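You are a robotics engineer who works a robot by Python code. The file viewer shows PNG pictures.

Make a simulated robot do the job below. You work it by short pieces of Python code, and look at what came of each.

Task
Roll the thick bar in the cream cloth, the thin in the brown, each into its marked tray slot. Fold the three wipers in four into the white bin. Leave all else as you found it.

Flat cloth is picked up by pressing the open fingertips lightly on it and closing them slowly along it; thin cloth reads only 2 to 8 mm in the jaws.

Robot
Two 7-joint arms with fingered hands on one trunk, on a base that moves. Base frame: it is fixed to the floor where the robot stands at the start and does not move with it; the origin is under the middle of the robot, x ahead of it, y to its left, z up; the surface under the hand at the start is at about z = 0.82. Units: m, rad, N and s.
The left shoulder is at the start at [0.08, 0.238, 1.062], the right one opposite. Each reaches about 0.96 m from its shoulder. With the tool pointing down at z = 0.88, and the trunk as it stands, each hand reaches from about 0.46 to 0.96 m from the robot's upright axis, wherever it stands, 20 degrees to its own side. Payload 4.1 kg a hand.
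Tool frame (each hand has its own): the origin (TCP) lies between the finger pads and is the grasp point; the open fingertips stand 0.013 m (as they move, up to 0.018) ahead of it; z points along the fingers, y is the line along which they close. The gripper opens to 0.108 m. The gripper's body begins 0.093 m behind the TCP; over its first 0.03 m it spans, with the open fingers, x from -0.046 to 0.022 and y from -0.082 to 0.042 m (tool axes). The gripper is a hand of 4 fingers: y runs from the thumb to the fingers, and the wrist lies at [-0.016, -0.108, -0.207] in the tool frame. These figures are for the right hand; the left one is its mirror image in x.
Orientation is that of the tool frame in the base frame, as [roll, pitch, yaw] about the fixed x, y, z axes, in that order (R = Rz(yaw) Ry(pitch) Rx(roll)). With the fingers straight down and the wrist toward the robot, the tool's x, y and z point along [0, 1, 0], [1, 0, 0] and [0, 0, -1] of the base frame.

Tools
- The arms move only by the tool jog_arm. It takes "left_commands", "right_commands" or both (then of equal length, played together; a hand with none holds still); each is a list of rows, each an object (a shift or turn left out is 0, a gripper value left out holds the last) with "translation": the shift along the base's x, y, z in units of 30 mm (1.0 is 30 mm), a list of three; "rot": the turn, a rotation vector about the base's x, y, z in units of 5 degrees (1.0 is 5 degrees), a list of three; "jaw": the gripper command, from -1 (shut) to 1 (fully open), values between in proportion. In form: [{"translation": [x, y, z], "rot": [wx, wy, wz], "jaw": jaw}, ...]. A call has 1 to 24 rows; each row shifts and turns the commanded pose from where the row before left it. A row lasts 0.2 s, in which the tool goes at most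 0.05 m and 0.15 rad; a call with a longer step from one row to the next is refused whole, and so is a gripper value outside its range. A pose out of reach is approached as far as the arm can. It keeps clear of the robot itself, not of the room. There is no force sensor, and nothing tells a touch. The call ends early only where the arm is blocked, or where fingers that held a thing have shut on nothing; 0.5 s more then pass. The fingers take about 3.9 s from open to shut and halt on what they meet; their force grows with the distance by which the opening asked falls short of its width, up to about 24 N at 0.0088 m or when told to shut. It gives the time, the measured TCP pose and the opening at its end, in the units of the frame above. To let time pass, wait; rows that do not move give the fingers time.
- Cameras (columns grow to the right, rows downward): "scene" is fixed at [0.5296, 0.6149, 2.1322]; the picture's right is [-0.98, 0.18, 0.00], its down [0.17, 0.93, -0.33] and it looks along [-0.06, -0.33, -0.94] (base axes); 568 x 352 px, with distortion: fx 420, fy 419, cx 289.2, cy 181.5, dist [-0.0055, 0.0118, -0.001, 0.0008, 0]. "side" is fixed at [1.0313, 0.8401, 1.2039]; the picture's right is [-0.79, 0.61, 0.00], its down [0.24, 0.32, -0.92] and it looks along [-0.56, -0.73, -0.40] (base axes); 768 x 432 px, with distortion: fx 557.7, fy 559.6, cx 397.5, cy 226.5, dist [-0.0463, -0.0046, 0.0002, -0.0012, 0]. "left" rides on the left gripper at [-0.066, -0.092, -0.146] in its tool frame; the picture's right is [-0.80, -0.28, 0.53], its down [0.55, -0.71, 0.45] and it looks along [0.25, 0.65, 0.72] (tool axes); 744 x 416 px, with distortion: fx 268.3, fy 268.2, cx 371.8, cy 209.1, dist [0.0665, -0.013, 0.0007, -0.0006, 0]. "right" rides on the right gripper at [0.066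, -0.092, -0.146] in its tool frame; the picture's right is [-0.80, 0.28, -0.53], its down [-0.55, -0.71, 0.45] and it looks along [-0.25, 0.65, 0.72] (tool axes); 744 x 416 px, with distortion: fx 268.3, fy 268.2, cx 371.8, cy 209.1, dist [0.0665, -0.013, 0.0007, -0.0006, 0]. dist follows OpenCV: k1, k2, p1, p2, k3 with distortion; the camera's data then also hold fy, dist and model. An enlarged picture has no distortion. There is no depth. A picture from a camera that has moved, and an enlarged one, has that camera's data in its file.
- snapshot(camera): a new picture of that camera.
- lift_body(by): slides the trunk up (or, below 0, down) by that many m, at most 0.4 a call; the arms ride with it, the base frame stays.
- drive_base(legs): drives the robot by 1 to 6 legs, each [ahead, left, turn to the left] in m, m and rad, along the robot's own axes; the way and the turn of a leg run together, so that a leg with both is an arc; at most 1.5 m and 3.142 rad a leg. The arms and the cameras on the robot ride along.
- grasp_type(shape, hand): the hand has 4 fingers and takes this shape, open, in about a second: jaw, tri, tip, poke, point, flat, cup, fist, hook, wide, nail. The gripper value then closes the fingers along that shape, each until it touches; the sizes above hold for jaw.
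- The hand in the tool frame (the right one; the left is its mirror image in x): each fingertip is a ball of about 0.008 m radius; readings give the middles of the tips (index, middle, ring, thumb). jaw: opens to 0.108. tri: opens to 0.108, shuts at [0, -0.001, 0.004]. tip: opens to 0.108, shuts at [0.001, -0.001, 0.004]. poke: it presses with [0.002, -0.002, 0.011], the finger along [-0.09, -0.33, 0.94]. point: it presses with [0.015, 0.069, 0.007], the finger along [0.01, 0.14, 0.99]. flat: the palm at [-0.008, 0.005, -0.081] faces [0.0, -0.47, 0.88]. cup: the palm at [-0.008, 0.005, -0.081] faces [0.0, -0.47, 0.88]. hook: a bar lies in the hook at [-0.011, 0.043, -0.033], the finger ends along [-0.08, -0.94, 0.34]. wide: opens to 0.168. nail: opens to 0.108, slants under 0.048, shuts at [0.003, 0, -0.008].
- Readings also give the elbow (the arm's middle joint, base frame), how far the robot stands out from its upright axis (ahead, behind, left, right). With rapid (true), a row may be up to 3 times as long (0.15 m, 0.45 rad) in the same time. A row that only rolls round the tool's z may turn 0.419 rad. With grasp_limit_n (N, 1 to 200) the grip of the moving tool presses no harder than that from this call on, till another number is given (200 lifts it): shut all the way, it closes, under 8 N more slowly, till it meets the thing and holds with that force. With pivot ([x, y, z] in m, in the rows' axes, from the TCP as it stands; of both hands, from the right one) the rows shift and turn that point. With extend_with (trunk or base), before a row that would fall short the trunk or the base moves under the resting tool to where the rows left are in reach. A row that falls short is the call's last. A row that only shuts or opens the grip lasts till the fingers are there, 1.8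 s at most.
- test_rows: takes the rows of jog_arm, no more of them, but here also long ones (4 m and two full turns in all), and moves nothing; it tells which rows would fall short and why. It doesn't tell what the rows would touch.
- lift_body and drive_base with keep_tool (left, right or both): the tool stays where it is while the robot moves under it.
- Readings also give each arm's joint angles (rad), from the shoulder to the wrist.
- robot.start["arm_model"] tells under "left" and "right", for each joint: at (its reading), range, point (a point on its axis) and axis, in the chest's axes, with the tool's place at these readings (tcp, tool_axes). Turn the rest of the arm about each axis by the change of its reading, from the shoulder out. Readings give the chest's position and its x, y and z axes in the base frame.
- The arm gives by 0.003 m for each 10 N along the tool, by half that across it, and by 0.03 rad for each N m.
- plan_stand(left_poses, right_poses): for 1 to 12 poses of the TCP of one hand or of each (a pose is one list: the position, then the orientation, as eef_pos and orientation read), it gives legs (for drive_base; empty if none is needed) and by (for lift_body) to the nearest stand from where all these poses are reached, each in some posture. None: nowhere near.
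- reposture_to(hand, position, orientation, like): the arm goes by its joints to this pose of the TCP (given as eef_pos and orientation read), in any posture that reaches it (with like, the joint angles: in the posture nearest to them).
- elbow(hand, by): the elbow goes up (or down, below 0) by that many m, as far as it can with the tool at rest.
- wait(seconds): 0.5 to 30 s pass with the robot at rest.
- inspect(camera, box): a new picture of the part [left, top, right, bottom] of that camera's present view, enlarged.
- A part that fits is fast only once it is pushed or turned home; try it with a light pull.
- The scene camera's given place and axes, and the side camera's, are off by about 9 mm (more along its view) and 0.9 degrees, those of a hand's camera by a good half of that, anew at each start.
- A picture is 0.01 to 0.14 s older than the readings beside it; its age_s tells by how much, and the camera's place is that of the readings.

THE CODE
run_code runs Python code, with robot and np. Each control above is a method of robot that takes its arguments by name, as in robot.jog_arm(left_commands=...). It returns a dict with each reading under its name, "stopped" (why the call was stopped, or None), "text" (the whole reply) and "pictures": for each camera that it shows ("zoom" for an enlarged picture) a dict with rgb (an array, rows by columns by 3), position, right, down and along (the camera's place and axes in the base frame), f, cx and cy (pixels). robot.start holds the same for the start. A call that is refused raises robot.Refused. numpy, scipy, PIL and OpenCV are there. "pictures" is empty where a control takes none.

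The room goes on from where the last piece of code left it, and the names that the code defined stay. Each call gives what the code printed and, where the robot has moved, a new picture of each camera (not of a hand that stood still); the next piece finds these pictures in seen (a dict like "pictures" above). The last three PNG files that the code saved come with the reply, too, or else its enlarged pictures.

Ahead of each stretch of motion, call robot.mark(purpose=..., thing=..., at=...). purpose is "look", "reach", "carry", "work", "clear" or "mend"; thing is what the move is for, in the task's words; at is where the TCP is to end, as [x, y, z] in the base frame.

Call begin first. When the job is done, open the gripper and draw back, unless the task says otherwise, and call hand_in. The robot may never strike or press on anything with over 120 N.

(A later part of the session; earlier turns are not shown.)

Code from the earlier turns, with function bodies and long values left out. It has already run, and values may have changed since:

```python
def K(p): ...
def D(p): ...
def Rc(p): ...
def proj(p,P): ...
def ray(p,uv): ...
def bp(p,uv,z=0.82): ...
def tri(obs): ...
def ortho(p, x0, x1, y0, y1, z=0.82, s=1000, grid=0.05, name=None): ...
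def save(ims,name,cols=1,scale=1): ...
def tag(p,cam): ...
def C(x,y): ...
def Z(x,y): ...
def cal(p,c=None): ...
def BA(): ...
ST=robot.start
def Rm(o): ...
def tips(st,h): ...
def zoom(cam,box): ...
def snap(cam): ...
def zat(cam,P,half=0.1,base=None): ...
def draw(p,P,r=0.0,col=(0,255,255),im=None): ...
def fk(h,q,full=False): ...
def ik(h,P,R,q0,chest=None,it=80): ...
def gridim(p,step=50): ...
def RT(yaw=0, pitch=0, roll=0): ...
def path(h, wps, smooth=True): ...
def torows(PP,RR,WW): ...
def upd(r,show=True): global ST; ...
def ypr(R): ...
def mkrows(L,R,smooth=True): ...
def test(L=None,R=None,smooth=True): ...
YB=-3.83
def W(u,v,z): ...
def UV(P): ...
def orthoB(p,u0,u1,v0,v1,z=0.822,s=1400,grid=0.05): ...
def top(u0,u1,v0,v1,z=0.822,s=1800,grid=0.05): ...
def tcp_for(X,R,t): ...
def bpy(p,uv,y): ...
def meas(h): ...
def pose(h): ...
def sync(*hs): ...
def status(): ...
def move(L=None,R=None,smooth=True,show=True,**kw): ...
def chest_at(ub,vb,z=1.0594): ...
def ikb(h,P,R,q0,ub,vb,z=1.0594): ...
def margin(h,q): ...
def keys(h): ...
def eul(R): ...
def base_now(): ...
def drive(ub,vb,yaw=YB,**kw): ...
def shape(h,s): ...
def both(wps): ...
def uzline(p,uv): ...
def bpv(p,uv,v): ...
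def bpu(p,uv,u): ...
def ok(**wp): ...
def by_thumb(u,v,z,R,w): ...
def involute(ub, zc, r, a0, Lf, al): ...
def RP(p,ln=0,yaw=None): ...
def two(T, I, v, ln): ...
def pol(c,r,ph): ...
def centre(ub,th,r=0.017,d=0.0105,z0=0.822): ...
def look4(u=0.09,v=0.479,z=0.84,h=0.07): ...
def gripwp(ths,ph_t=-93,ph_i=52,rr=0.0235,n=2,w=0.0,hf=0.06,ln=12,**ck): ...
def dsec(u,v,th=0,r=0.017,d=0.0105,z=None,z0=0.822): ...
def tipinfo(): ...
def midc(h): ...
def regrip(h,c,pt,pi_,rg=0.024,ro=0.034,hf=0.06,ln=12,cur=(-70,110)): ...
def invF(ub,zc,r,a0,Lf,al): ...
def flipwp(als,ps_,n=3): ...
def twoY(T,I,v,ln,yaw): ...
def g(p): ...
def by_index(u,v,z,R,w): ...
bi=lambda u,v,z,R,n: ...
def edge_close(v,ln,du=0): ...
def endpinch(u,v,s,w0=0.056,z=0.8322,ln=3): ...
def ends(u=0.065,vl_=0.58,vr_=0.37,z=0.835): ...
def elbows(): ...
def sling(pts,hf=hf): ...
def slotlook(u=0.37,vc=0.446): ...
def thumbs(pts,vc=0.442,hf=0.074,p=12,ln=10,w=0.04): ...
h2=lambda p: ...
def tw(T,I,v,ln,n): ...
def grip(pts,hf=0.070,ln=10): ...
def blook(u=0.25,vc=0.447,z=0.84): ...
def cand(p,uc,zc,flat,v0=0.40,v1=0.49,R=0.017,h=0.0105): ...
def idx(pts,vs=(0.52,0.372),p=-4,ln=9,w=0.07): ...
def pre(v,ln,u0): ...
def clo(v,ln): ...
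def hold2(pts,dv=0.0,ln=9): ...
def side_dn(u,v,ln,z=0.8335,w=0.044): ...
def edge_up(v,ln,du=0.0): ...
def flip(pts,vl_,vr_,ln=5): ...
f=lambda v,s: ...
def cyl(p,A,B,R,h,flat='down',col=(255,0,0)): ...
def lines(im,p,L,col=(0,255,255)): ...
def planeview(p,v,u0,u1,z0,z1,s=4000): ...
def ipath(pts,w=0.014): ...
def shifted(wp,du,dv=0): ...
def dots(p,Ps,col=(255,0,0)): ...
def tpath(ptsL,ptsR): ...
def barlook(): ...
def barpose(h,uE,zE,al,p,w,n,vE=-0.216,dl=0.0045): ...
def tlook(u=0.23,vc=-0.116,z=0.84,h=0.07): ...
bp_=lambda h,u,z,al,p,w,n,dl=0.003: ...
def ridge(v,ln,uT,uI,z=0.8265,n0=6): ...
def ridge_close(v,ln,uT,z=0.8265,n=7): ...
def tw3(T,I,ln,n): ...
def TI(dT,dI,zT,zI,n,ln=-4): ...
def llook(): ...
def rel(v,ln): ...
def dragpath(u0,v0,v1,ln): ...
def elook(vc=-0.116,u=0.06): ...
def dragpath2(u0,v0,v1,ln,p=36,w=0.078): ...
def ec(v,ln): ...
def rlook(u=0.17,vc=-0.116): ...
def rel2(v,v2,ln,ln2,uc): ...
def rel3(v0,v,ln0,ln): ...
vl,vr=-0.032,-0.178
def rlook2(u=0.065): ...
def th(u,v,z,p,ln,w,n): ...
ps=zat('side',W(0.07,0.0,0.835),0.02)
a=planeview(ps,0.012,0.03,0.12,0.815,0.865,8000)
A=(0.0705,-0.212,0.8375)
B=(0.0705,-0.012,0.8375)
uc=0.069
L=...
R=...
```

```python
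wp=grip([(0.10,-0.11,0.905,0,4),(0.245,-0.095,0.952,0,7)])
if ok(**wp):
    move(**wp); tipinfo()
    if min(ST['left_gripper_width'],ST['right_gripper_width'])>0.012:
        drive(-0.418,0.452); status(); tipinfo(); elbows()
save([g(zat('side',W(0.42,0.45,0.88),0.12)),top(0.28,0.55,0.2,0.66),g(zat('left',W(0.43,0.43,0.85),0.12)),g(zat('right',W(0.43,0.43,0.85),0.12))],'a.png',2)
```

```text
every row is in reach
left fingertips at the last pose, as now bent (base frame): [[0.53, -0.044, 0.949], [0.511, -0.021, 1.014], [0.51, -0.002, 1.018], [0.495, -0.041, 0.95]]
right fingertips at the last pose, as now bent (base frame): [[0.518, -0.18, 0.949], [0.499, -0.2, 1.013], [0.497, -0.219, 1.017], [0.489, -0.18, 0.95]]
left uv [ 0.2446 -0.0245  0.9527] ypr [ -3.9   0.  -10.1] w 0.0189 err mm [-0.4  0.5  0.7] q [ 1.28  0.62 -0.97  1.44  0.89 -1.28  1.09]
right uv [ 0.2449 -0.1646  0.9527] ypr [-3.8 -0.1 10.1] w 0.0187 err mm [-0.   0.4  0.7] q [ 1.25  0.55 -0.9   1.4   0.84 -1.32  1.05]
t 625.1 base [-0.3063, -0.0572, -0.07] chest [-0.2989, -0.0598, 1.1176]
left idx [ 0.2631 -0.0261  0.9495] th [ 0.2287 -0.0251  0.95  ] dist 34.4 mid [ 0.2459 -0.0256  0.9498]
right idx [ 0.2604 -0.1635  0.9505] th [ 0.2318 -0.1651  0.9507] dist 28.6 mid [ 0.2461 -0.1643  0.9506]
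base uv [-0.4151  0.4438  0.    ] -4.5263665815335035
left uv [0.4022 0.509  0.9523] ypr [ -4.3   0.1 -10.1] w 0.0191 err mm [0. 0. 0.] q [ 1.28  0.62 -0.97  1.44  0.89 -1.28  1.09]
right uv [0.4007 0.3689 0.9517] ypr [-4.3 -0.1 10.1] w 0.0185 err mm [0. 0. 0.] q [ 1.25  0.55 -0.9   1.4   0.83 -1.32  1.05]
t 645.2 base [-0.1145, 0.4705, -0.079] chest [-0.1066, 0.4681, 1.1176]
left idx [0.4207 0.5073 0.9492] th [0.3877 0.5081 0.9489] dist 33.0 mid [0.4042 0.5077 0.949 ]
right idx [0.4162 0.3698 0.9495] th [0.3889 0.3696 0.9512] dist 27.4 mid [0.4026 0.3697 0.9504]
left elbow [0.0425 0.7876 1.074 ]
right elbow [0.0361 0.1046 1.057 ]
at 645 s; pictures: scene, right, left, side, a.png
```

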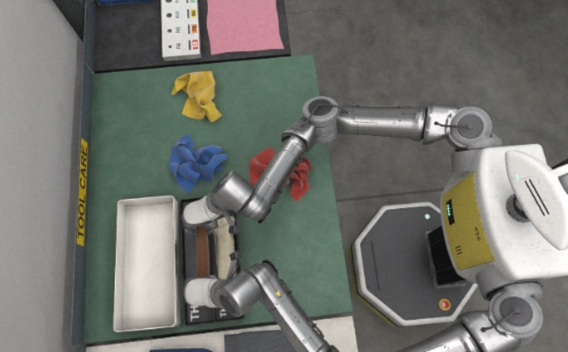

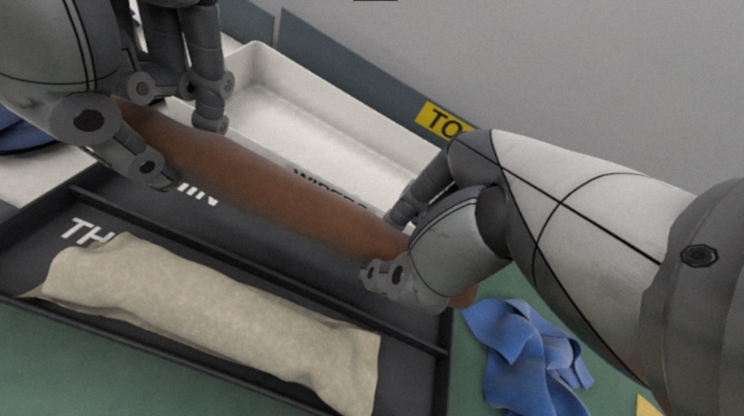

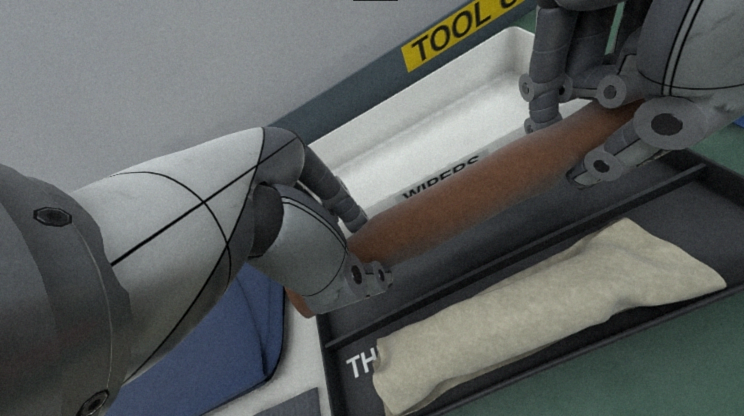

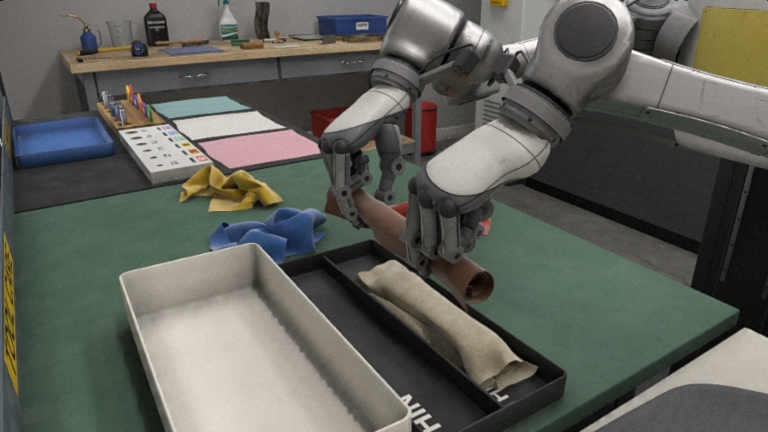

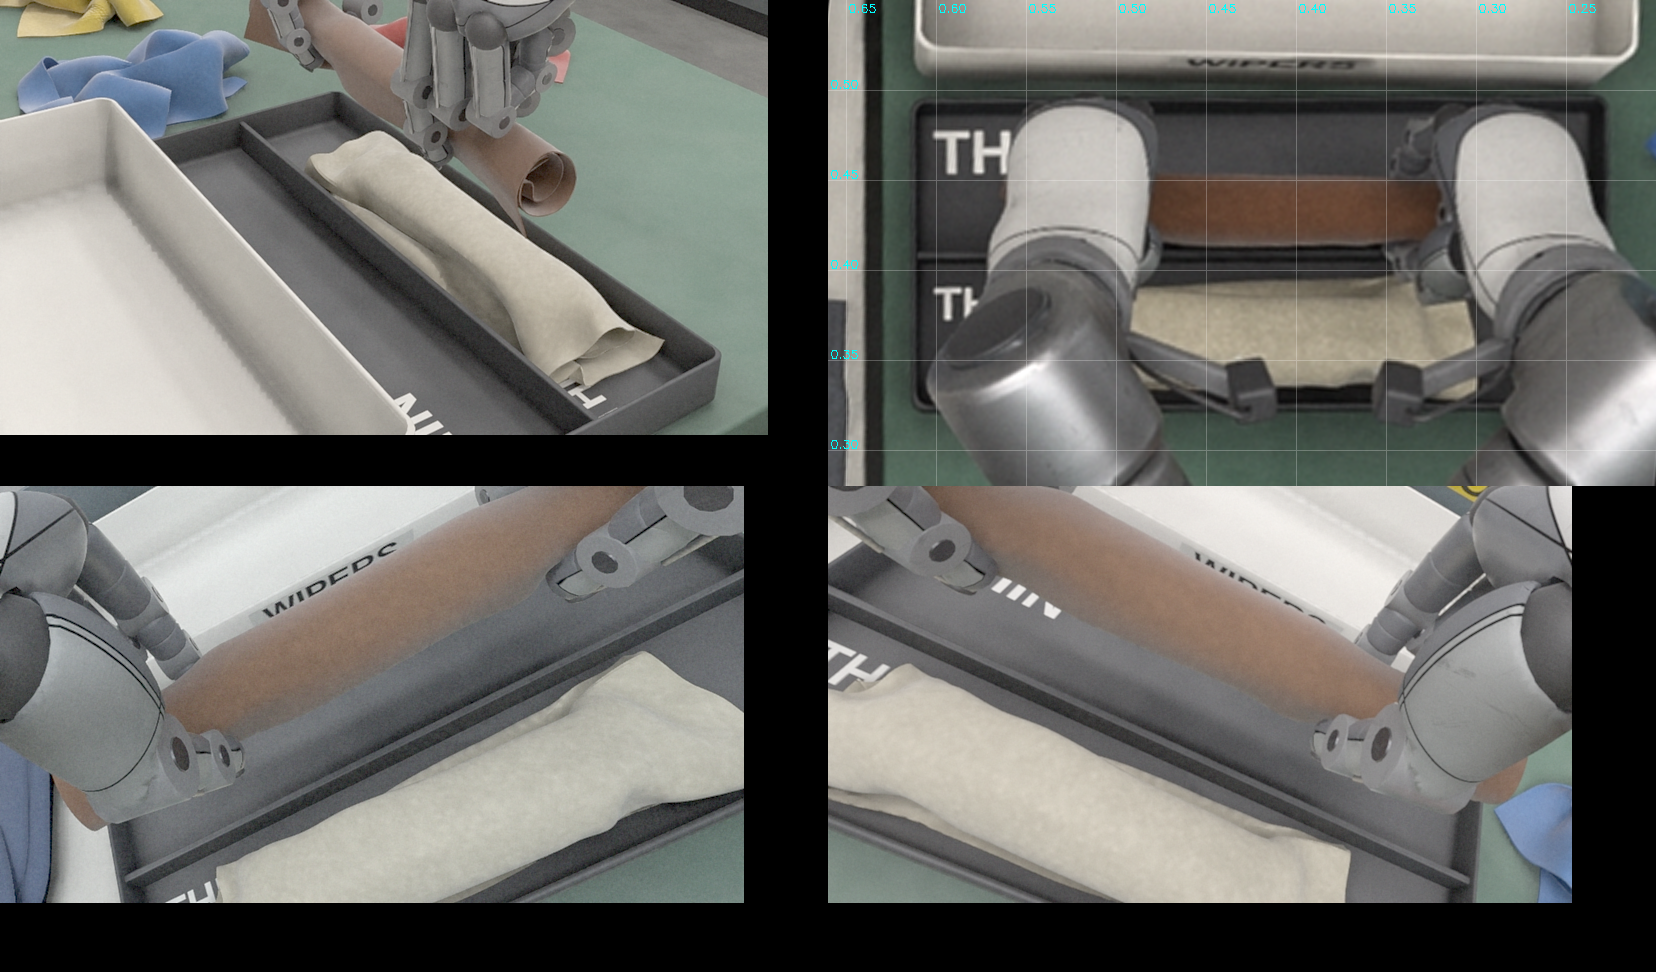

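```python
vc=0.436
wp=grip([(0.432,vc,0.905,1,5),(0.434,vc,0.858,0,5),(0.4395,vc,0.8372,0,5)])
if ok(**wp):
    move(**wp); tipinfo()
slotlook(0.44,vc)
```

```text
every row is in reach
left fingertips at the last pose, as now bent (base frame): [[0.759, 0.473, 0.834], [0.74, 0.496, 0.899], [0.739, 0.515, 0.903], [0.726, 0.476, 0.835]]
right fingertips at the last pose, as now bent (base frame): [[0.747, 0.336, 0.835], [0.728, 0.316, 0.898], [0.726, 0.297, 0.903], [0.72, 0.338, 0.837]]
left uv [0.4384 0.5063 0.8378] ypr [ -3.9  -0.2 -10. ] w 0.0189 err mm [-1.1  0.4  0.6] q [ 1.2   0.49 -1.05  1.17  0.81 -1.05  1.03]
right uv [0.4387 0.3661 0.8374] ypr [-3.7 -0.1  9.9] w 0.0174 err mm [-0.8  0.2  0.2] q [ 1.17  0.42 -0.95  1.12  0.76 -1.08  0.94]
t 649.5 base [-0.1145, 0.4705, -0.079] chest [-0.1065, 0.4681, 1.1177]
left idx [0.4568 0.5047 0.8346] th [0.4238 0.5053 0.8345] dist 33.0 mid [0.4403 0.505  0.8346]
right idx [0.4509 0.3692 0.8345] th [0.4283 0.3671 0.8373] dist 22.9 mid [0.4396 0.3682 0.8359]
at 650 s; pictures: scene, right, left, side, a.png
```

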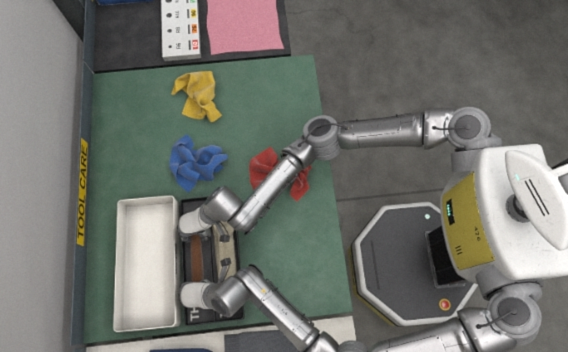

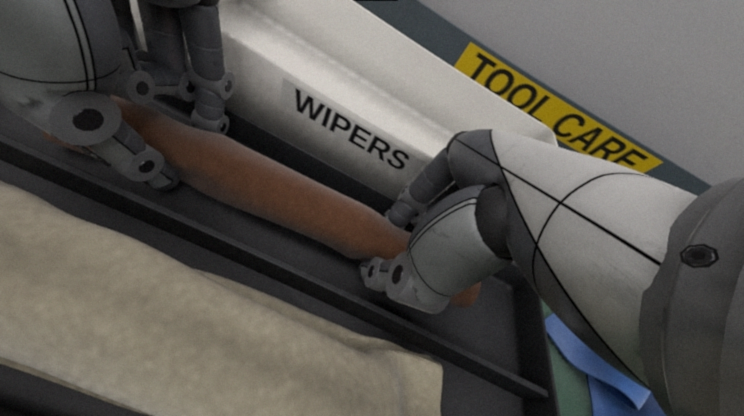

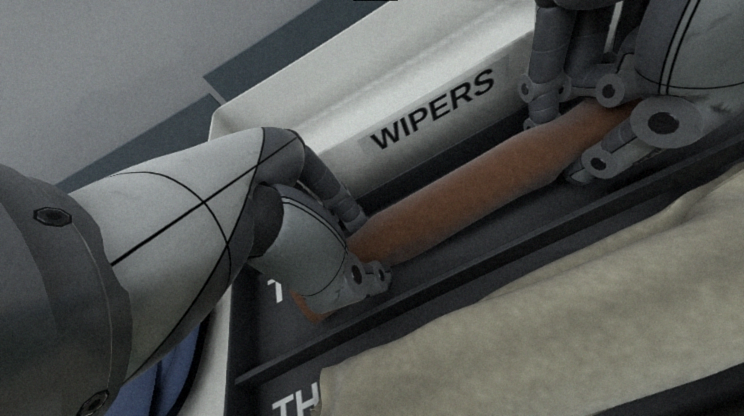

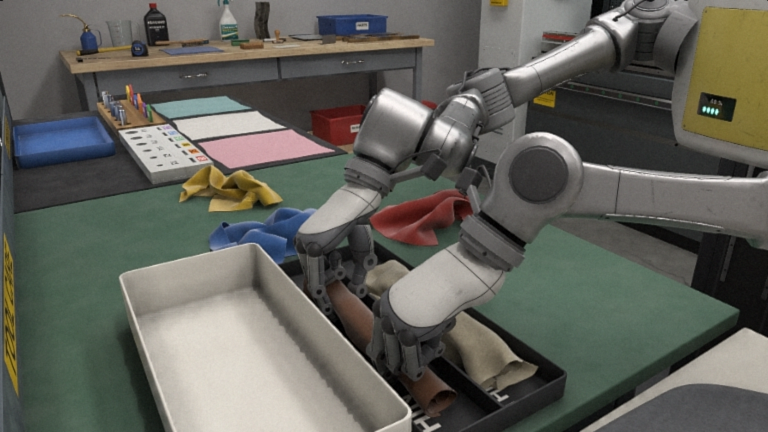

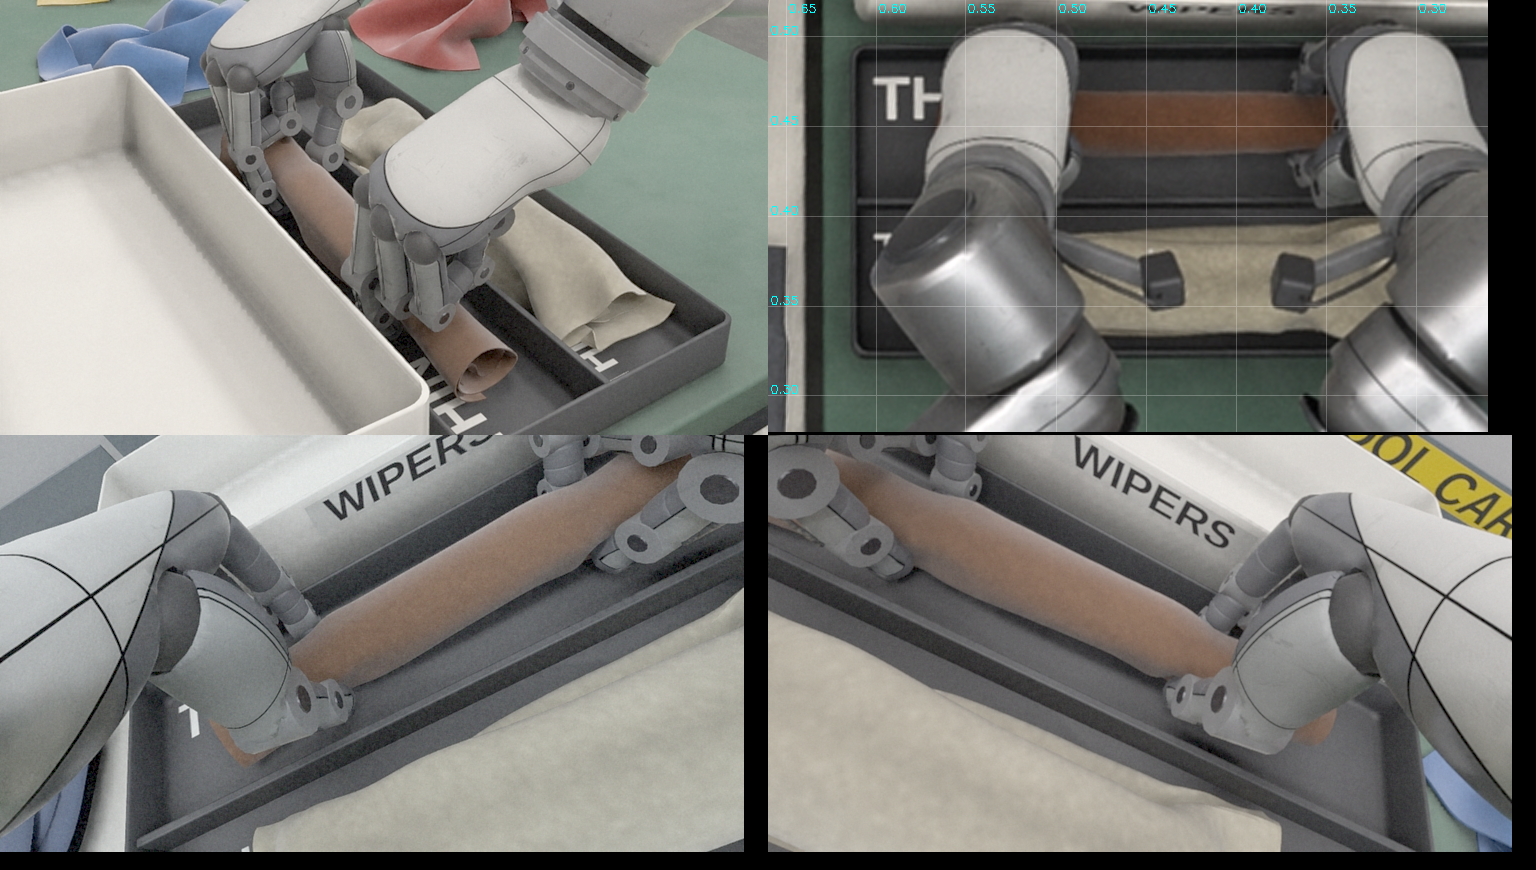

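```python
def rel4(v,ln): return [(W(0.4395,v,0.8375),RP(0,ln),0.016,3),(W(0.4395,v,0.838),RP(1,ln),0.030,6),(None,None,None,1),(W(0.4395,v,0.849),RP(3,ln),0.040,3),(W(0.438,v,0.866),RP(4,ln),0.046,3),(W(0.425,v,0.915),RP(4,ln),0.046,3)]
L=rel4(vc+0.07,-10);R=rel4(vc-0.07,10)
if ok(L=L,R=R):
    robot.mark(purpose='clear',thing='thin bar roll',at=list(W(0.425,vc,0.915)))
    move(L=L,R=R); tipinfo()
slotlook(0.44,vc)
```

```text
every row is in reach
left fingertips at the last pose, as now bent (base frame): [[0.745, 0.474, 0.913], [0.721, 0.497, 0.977], [0.72, 0.516, 0.98], [0.712, 0.477, 0.911]]
right fingertips at the last pose, as now bent (base frame): [[0.731, 0.338, 0.914], [0.709, 0.317, 0.975], [0.707, 0.298, 0.98], [0.708, 0.339, 0.914]]
left uv [0.4233 0.5067 0.9152] ypr [ -4.4   4.  -10.1] w 0.0471 err mm [-1.6  0.8  0.2] q [ 1.22  0.57 -0.99  1.37  0.77 -1.17  1.1 ]
right uv [0.4239 0.3661 0.9151] ypr [-2.9  4.  10.1] w 0.0475 err mm [-1.1  0.2  0.1] q [ 1.2   0.51 -0.92  1.33  0.74 -1.19  1.02]
t 654.1 base [-0.1145, 0.4705, -0.079] chest [-0.1072, 0.4681, 1.1172]
left idx [0.4544 0.5066 0.9136] th [0.3926 0.5089 0.9097] dist 62.0 mid [0.4235 0.5078 0.9116]
right idx [0.4539 0.367  0.9131] th [0.3921 0.3633 0.9094] dist 62.0 mid [0.423  0.3651 0.9112]
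at 654 s; pictures: scene, right, left, side, a.png
```

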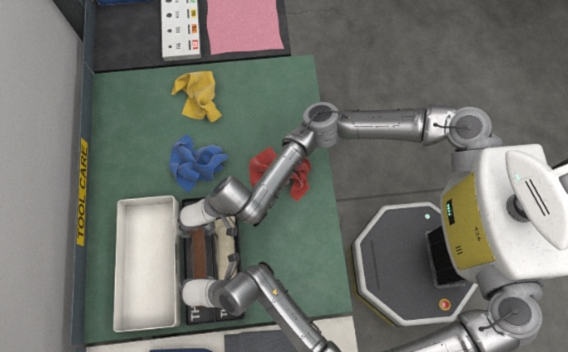

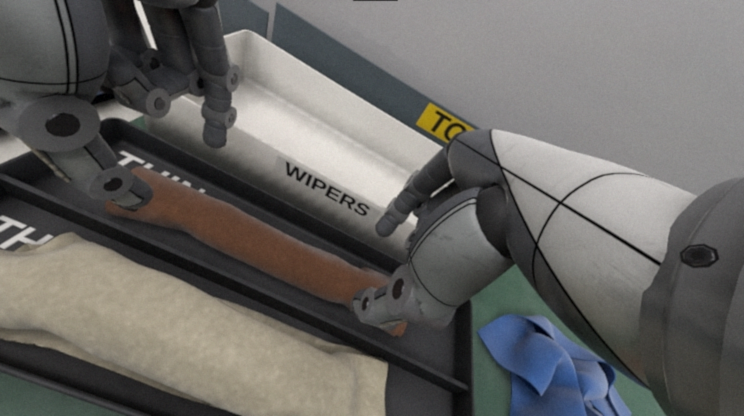

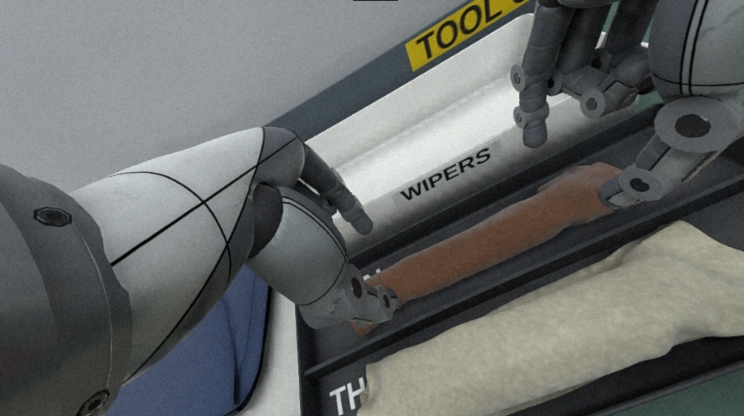

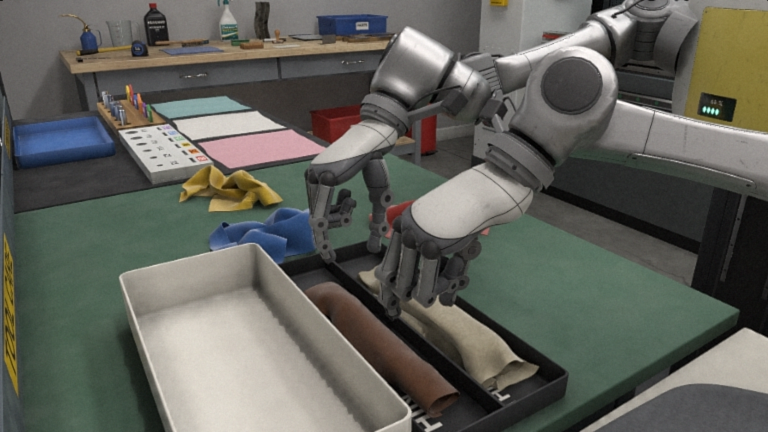

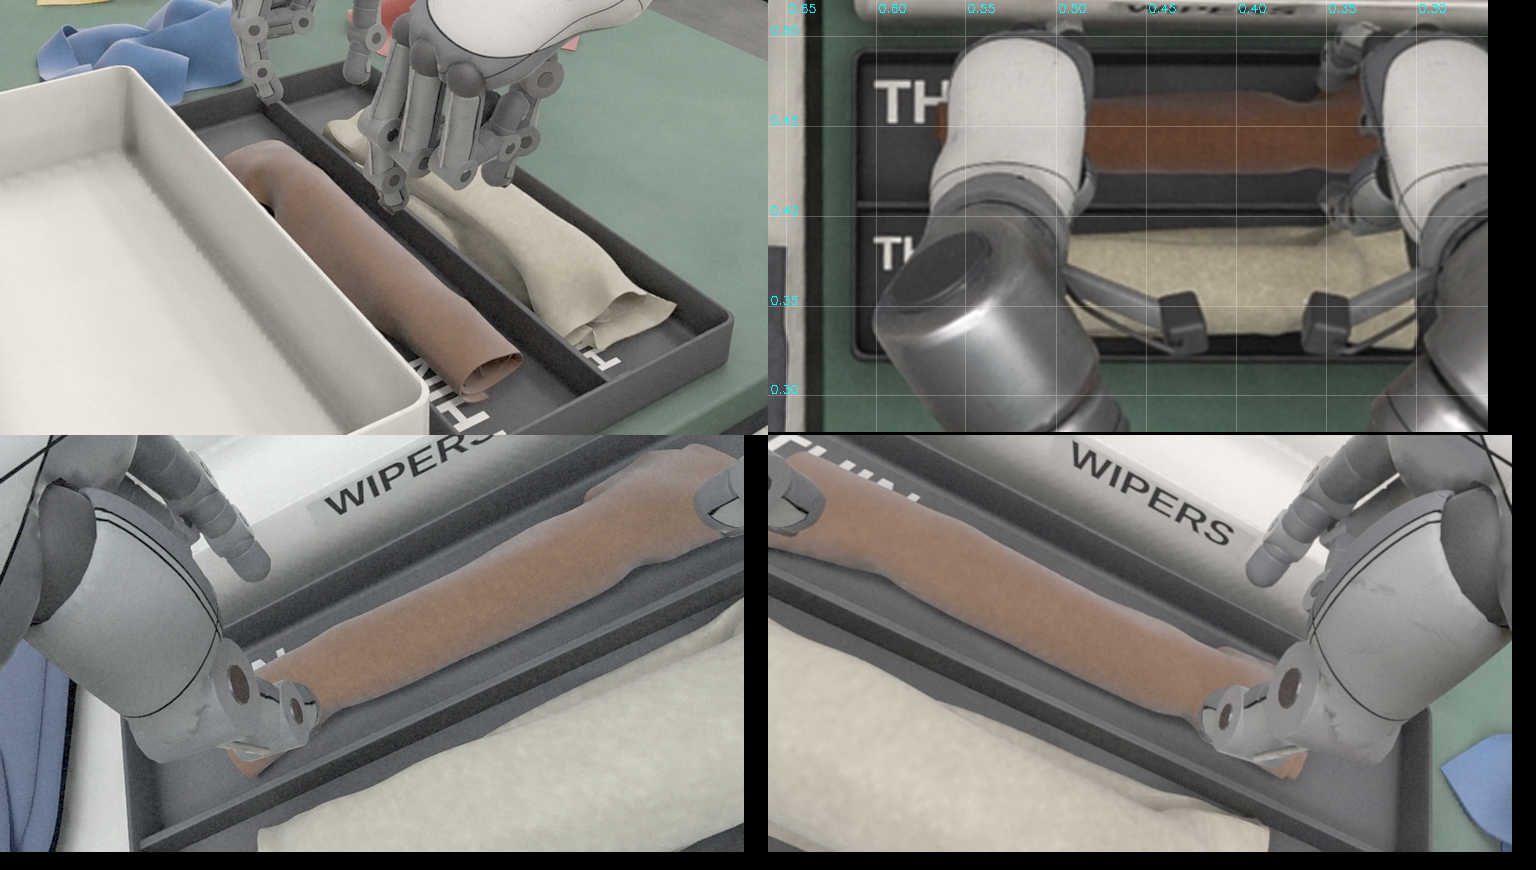

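```python
WP={'red':(0.17,0.172),'blue':(0.435,0.10),'yellow':(0.43,-0.14)}
save([g(zat('side',W(u,v,0.84),0.06)) for u,v in WP.values()]+[g(zat('right',W(0.435,0.12,0.84),0.1))],'a.png',2)
save([g(top(u-0.14,u+0.14,v-0.14,v+0.14,0.83,2000)) for u,v in WP.values()],'b.png',3)
```

```text
at 654 s; pictures: a.png, b.png
```

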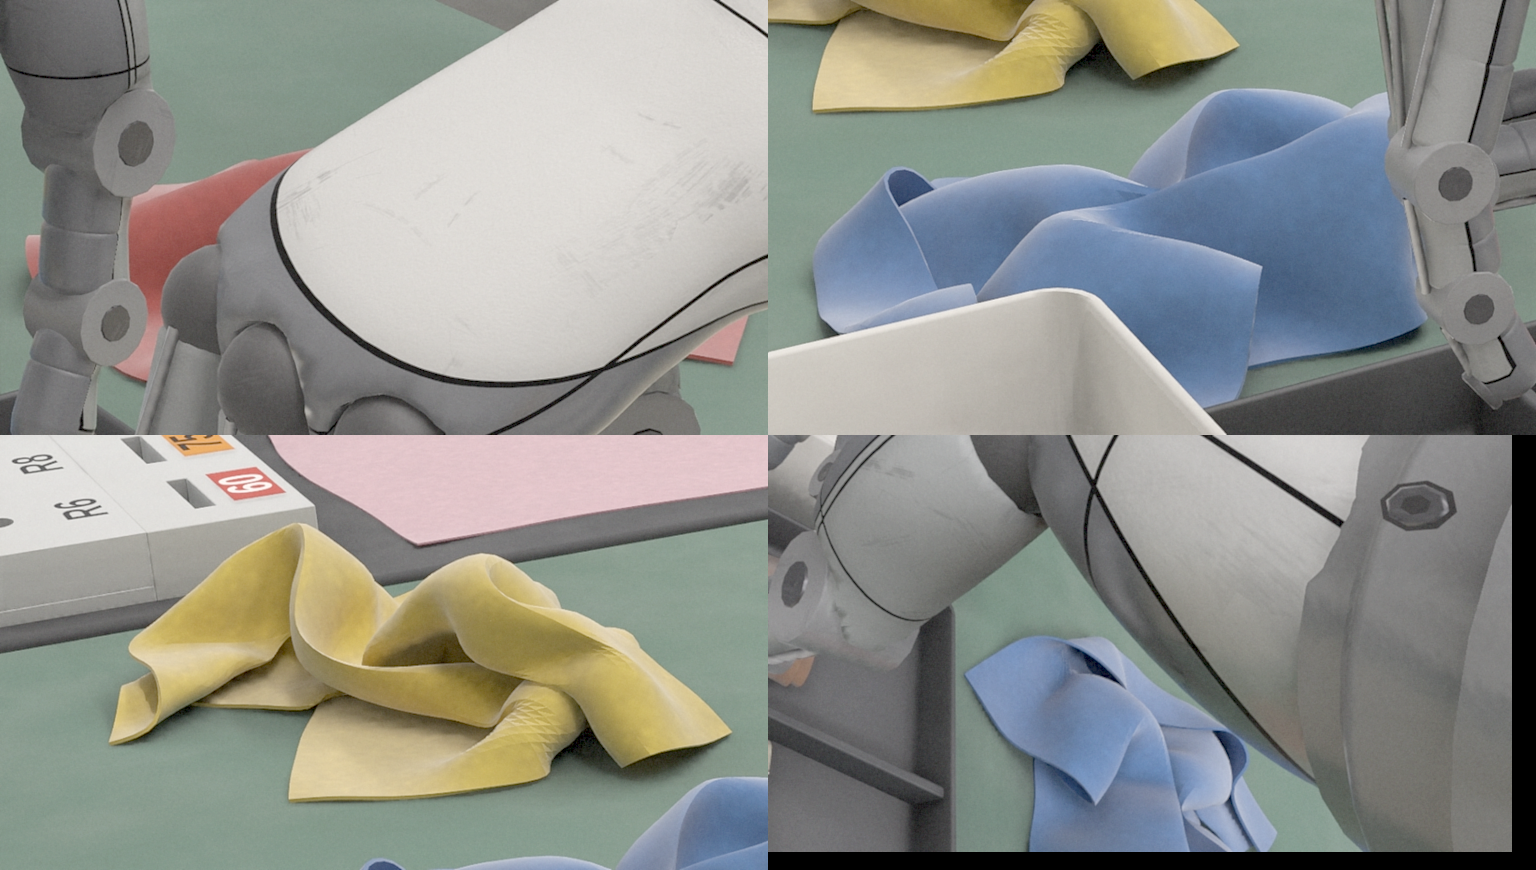

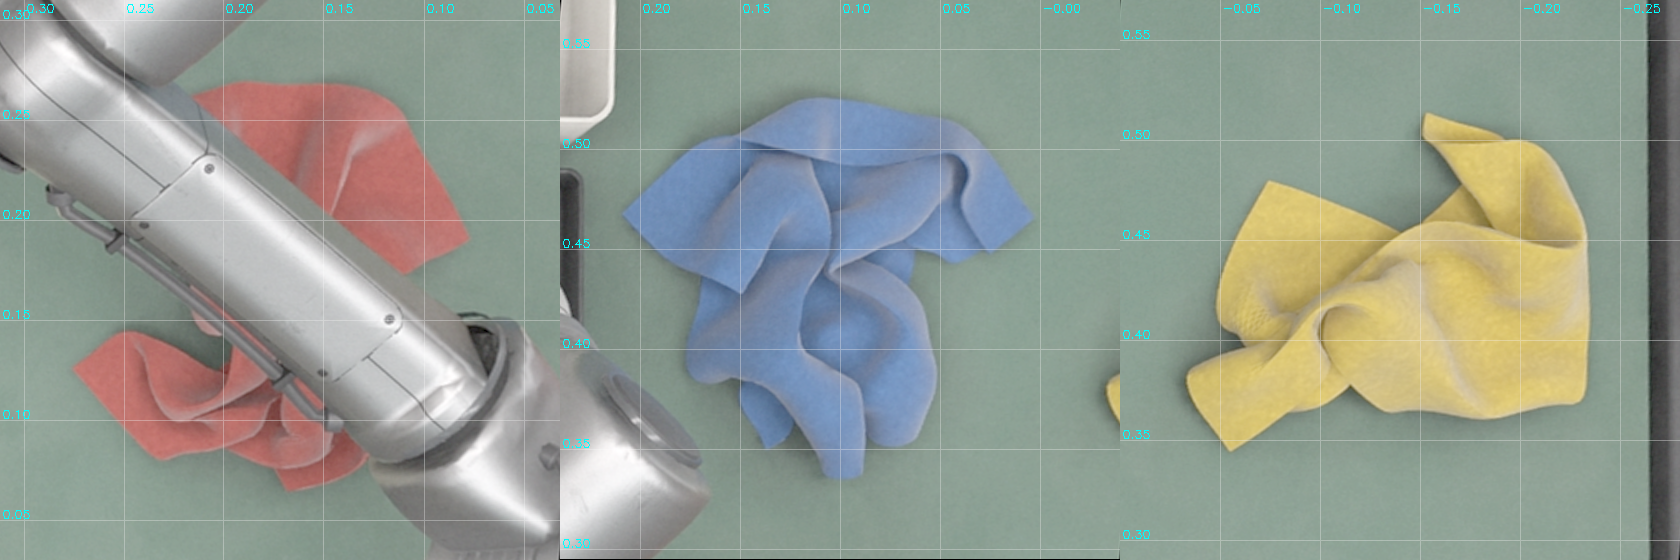

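```python
vb=0.444
L=[(W(0.30,vb+0.19,1.0),RP(5,-10),0.05,7)];R=[(W(0.30,vb-0.19,1.0),RP(5,10),0.05,7)]
if ok(L=L,R=R):
    robot.mark(purpose='reach',thing='red wiper',at=list(W(0.14,0.17,1.0)))
    move(L=L,R=R,show=False); drive(-0.578,0.165); status(); elbows()
u,v=WP['red']
save([g(zat('side',W(u,v,0.84),0.06)),g(top(u-0.14,u+0.14,v-0.17,v+0.17,0.83,2000)),g(zat('left',W(u,v,0.84),0.09)),g(zat('right',W(u,v,0.84),0.09))],'a.png',2)
```

```text
every row is in reach
left fingertips at the last pose, as now bent (base frame): [[0.642, 0.61, 0.999], [0.604, 0.632, 1.048], [0.601, 0.65, 1.054], [0.58, 0.617, 0.994]]
right fingertips at the last pose, as now bent (base frame): [[0.616, 0.232, 0.999], [0.576, 0.215, 1.048], [0.57, 0.197, 1.053], [0.554, 0.233, 0.994]]
base uv [-0.5827  0.1673  0.    ] -4.182591904455009
left uv [0.1319 0.3674 1.    ] ypr [ -4.4   5.  -10.1] w 0.0488 err mm [0. 0. 0.] q [ 1.09  1.03 -0.82  1.98  0.92 -1.34  1.18]
right uv [ 0.136  -0.0127  1.0004] ypr [-2.4  5.2 10. ] w 0.0493 err mm [0. 0. 0.] q [ 1.05  0.91 -0.74  1.95  0.87 -1.42  1.12]
t 658.9 base [-0.3002, 0.2058, -0.073] chest [-0.2909, 0.207, 1.1174]
left elbow [-0.2099  0.6645  1.083 ]
right elbow [-0.1971 -0.3038  1.053 ]
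at 659 s; pictures: scene, right, left, side, a.png
```

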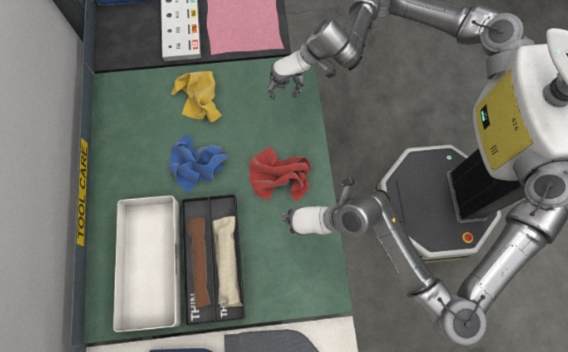

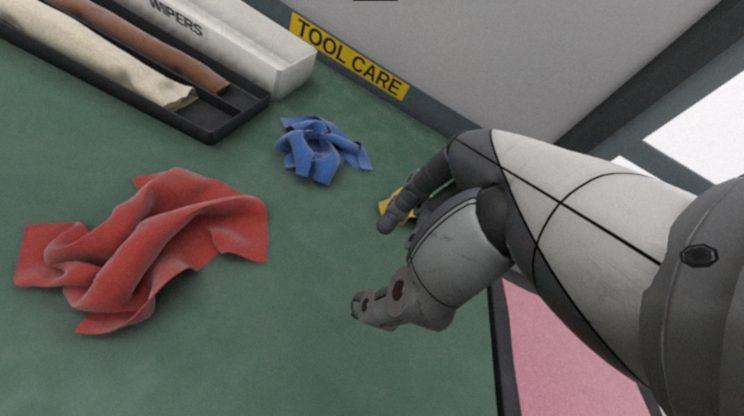

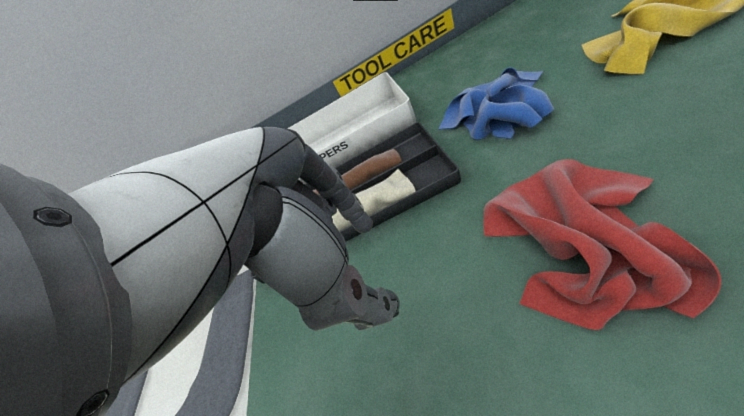

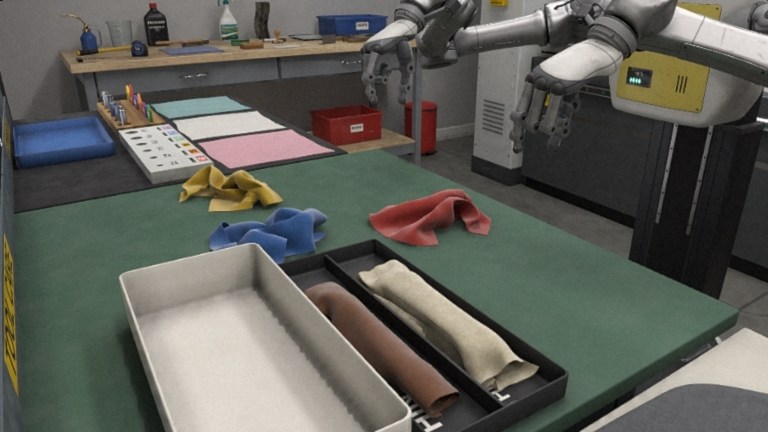

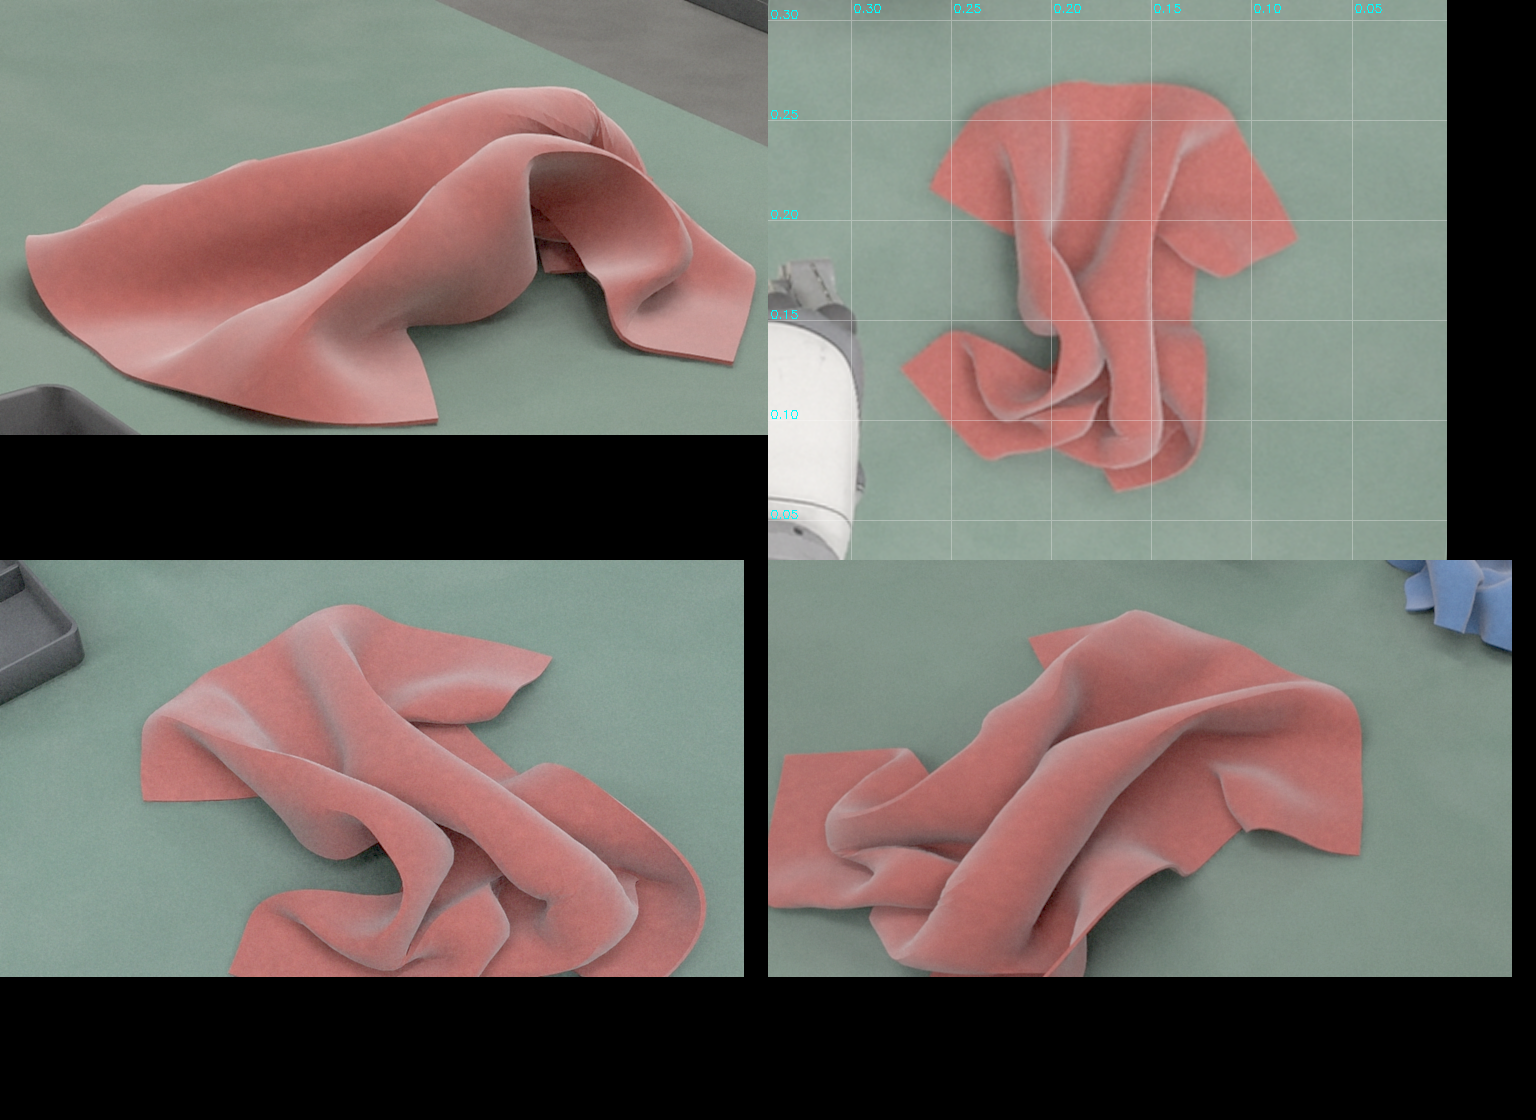

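```python
pl=zat('left',W(0.095,0.2,0.83),0.06); pr=zat('right',W(0.095,0.18,0.83),0.06)
cands=[W(0.119,0.249,0.823),W(0.078,0.150,0.823),W(0.126,0.275,0.822),W(0.065,0.168,0.822)]
save([dots(pl,cands,(0,0,255)),dots(pr,cands,(0,0,255)),g(orthoB(pl,0.03,0.17,0.09,0.30,0.823,3200,0.02)),g(orthoB(pr,0.03,0.17,0.09,0.30,0.823,3200,0.02))],'a.png',2)
```

```text
at 659 s; pictures: a.png
```

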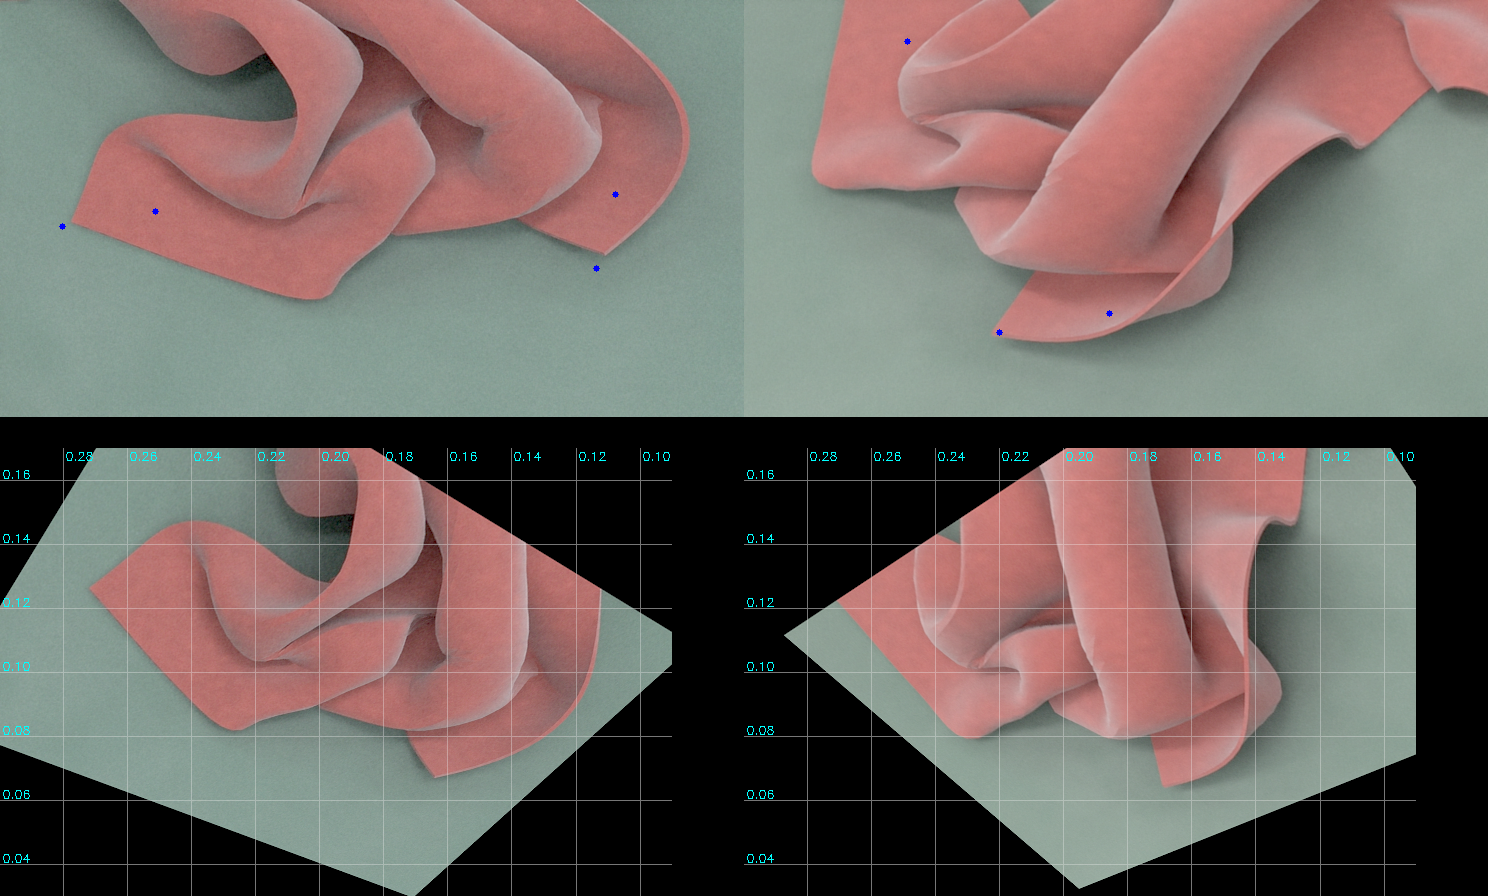

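```python
def ix(u,v,z,p,ln,yaw,w,n): R=RP(p,ln,YB+yaw); return (by_index(u,v,z,R,w),R,w,n)
w=0.076
L=[ix(0.112,0.262,0.885,0,-15,-30,w,8),ix(0.116,0.249,0.845,-2,-15,-30,w,3),ix(0.116,0.249,0.825,-2,-15,-30,w,3)]
R=[ix(0.062,0.130,0.875,14,15,0,w,8),ix(0.071,0.148,0.840,14,15,0,w,3),ix(0.077,0.148,0.8245,14,15,0,w,3)]
L2=[ix(0.060,0.272,0.825,2,-10,-15,w,5),ix(0.012,0.283,0.8245,25,-6,-5,w,6)]
R2=[ix(0.045,0.100,0.8245,18,10,15,w,5),ix(0.012,0.066,0.8245,28,6,22,w,6)]
if ok(L=L+L2,R=R+R2):
    robot.mark(purpose='reach',thing='red wiper',at=list(W(0.06,0.2,0.825)))
    move(L=L,R=R); tipinfo()
def wlook(u=0.12,vc=0.17,z=0.83):
    save([g(zat('side',W(u,vc,z),0.10)),g(top(u-0.18,u+0.18,vc-0.22,vc+0.22,0.823,1500)),g(zat('left',W(u-0.05,vc,z),0.12)),g(zat('right',W(u-0.05,vc,z),0.12))],'a.png',2)
wlook()
```

```text
every row is in reach
left fingertips at the last pose, as now bent (base frame): [[0.288, 0.283, 0.818], [0.236, 0.307, 0.851], [0.233, 0.326, 0.857], [0.23, 0.295, 0.791]]
right fingertips at the last pose, as now bent (base frame): [[0.275, 0.061, 0.817], [0.225, 0.028, 0.847], [0.224, 0.009, 0.851], [0.221, 0.04, 0.787]]
left uv [0.0757 0.2733 0.8332] ypr [-33.7  -1.2 -14.9] w 0.0777 err mm [-0.6  0.3  3.1] q [ 0.91  0.87 -0.93  1.91  1.06 -1.03  0.72]
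right uv [0.0301 0.1472 0.8196] ypr [ 0.1 15.1 14.4] w 0.0779 err mm [-0.9  0.2  3. ] q [ 0.74  0.6  -1.1   2.1   0.08 -1.38  1.51]
t 662.1 base [-0.3002, 0.2058, -0.073] chest [-0.2929, 0.2073, 1.1176]
left idx [0.1155 0.2492 0.8281] th [0.0375 0.2992 0.8297] dist 92.7 mid [0.0765 0.2742 0.8289]
right idx [0.0763 0.1488 0.8282] th [-0.0131  0.1431  0.8042] dist 92.7 mid [0.0316 0.146  0.8162]
at 662 s; pictures: scene, right, left, side, a.png
```

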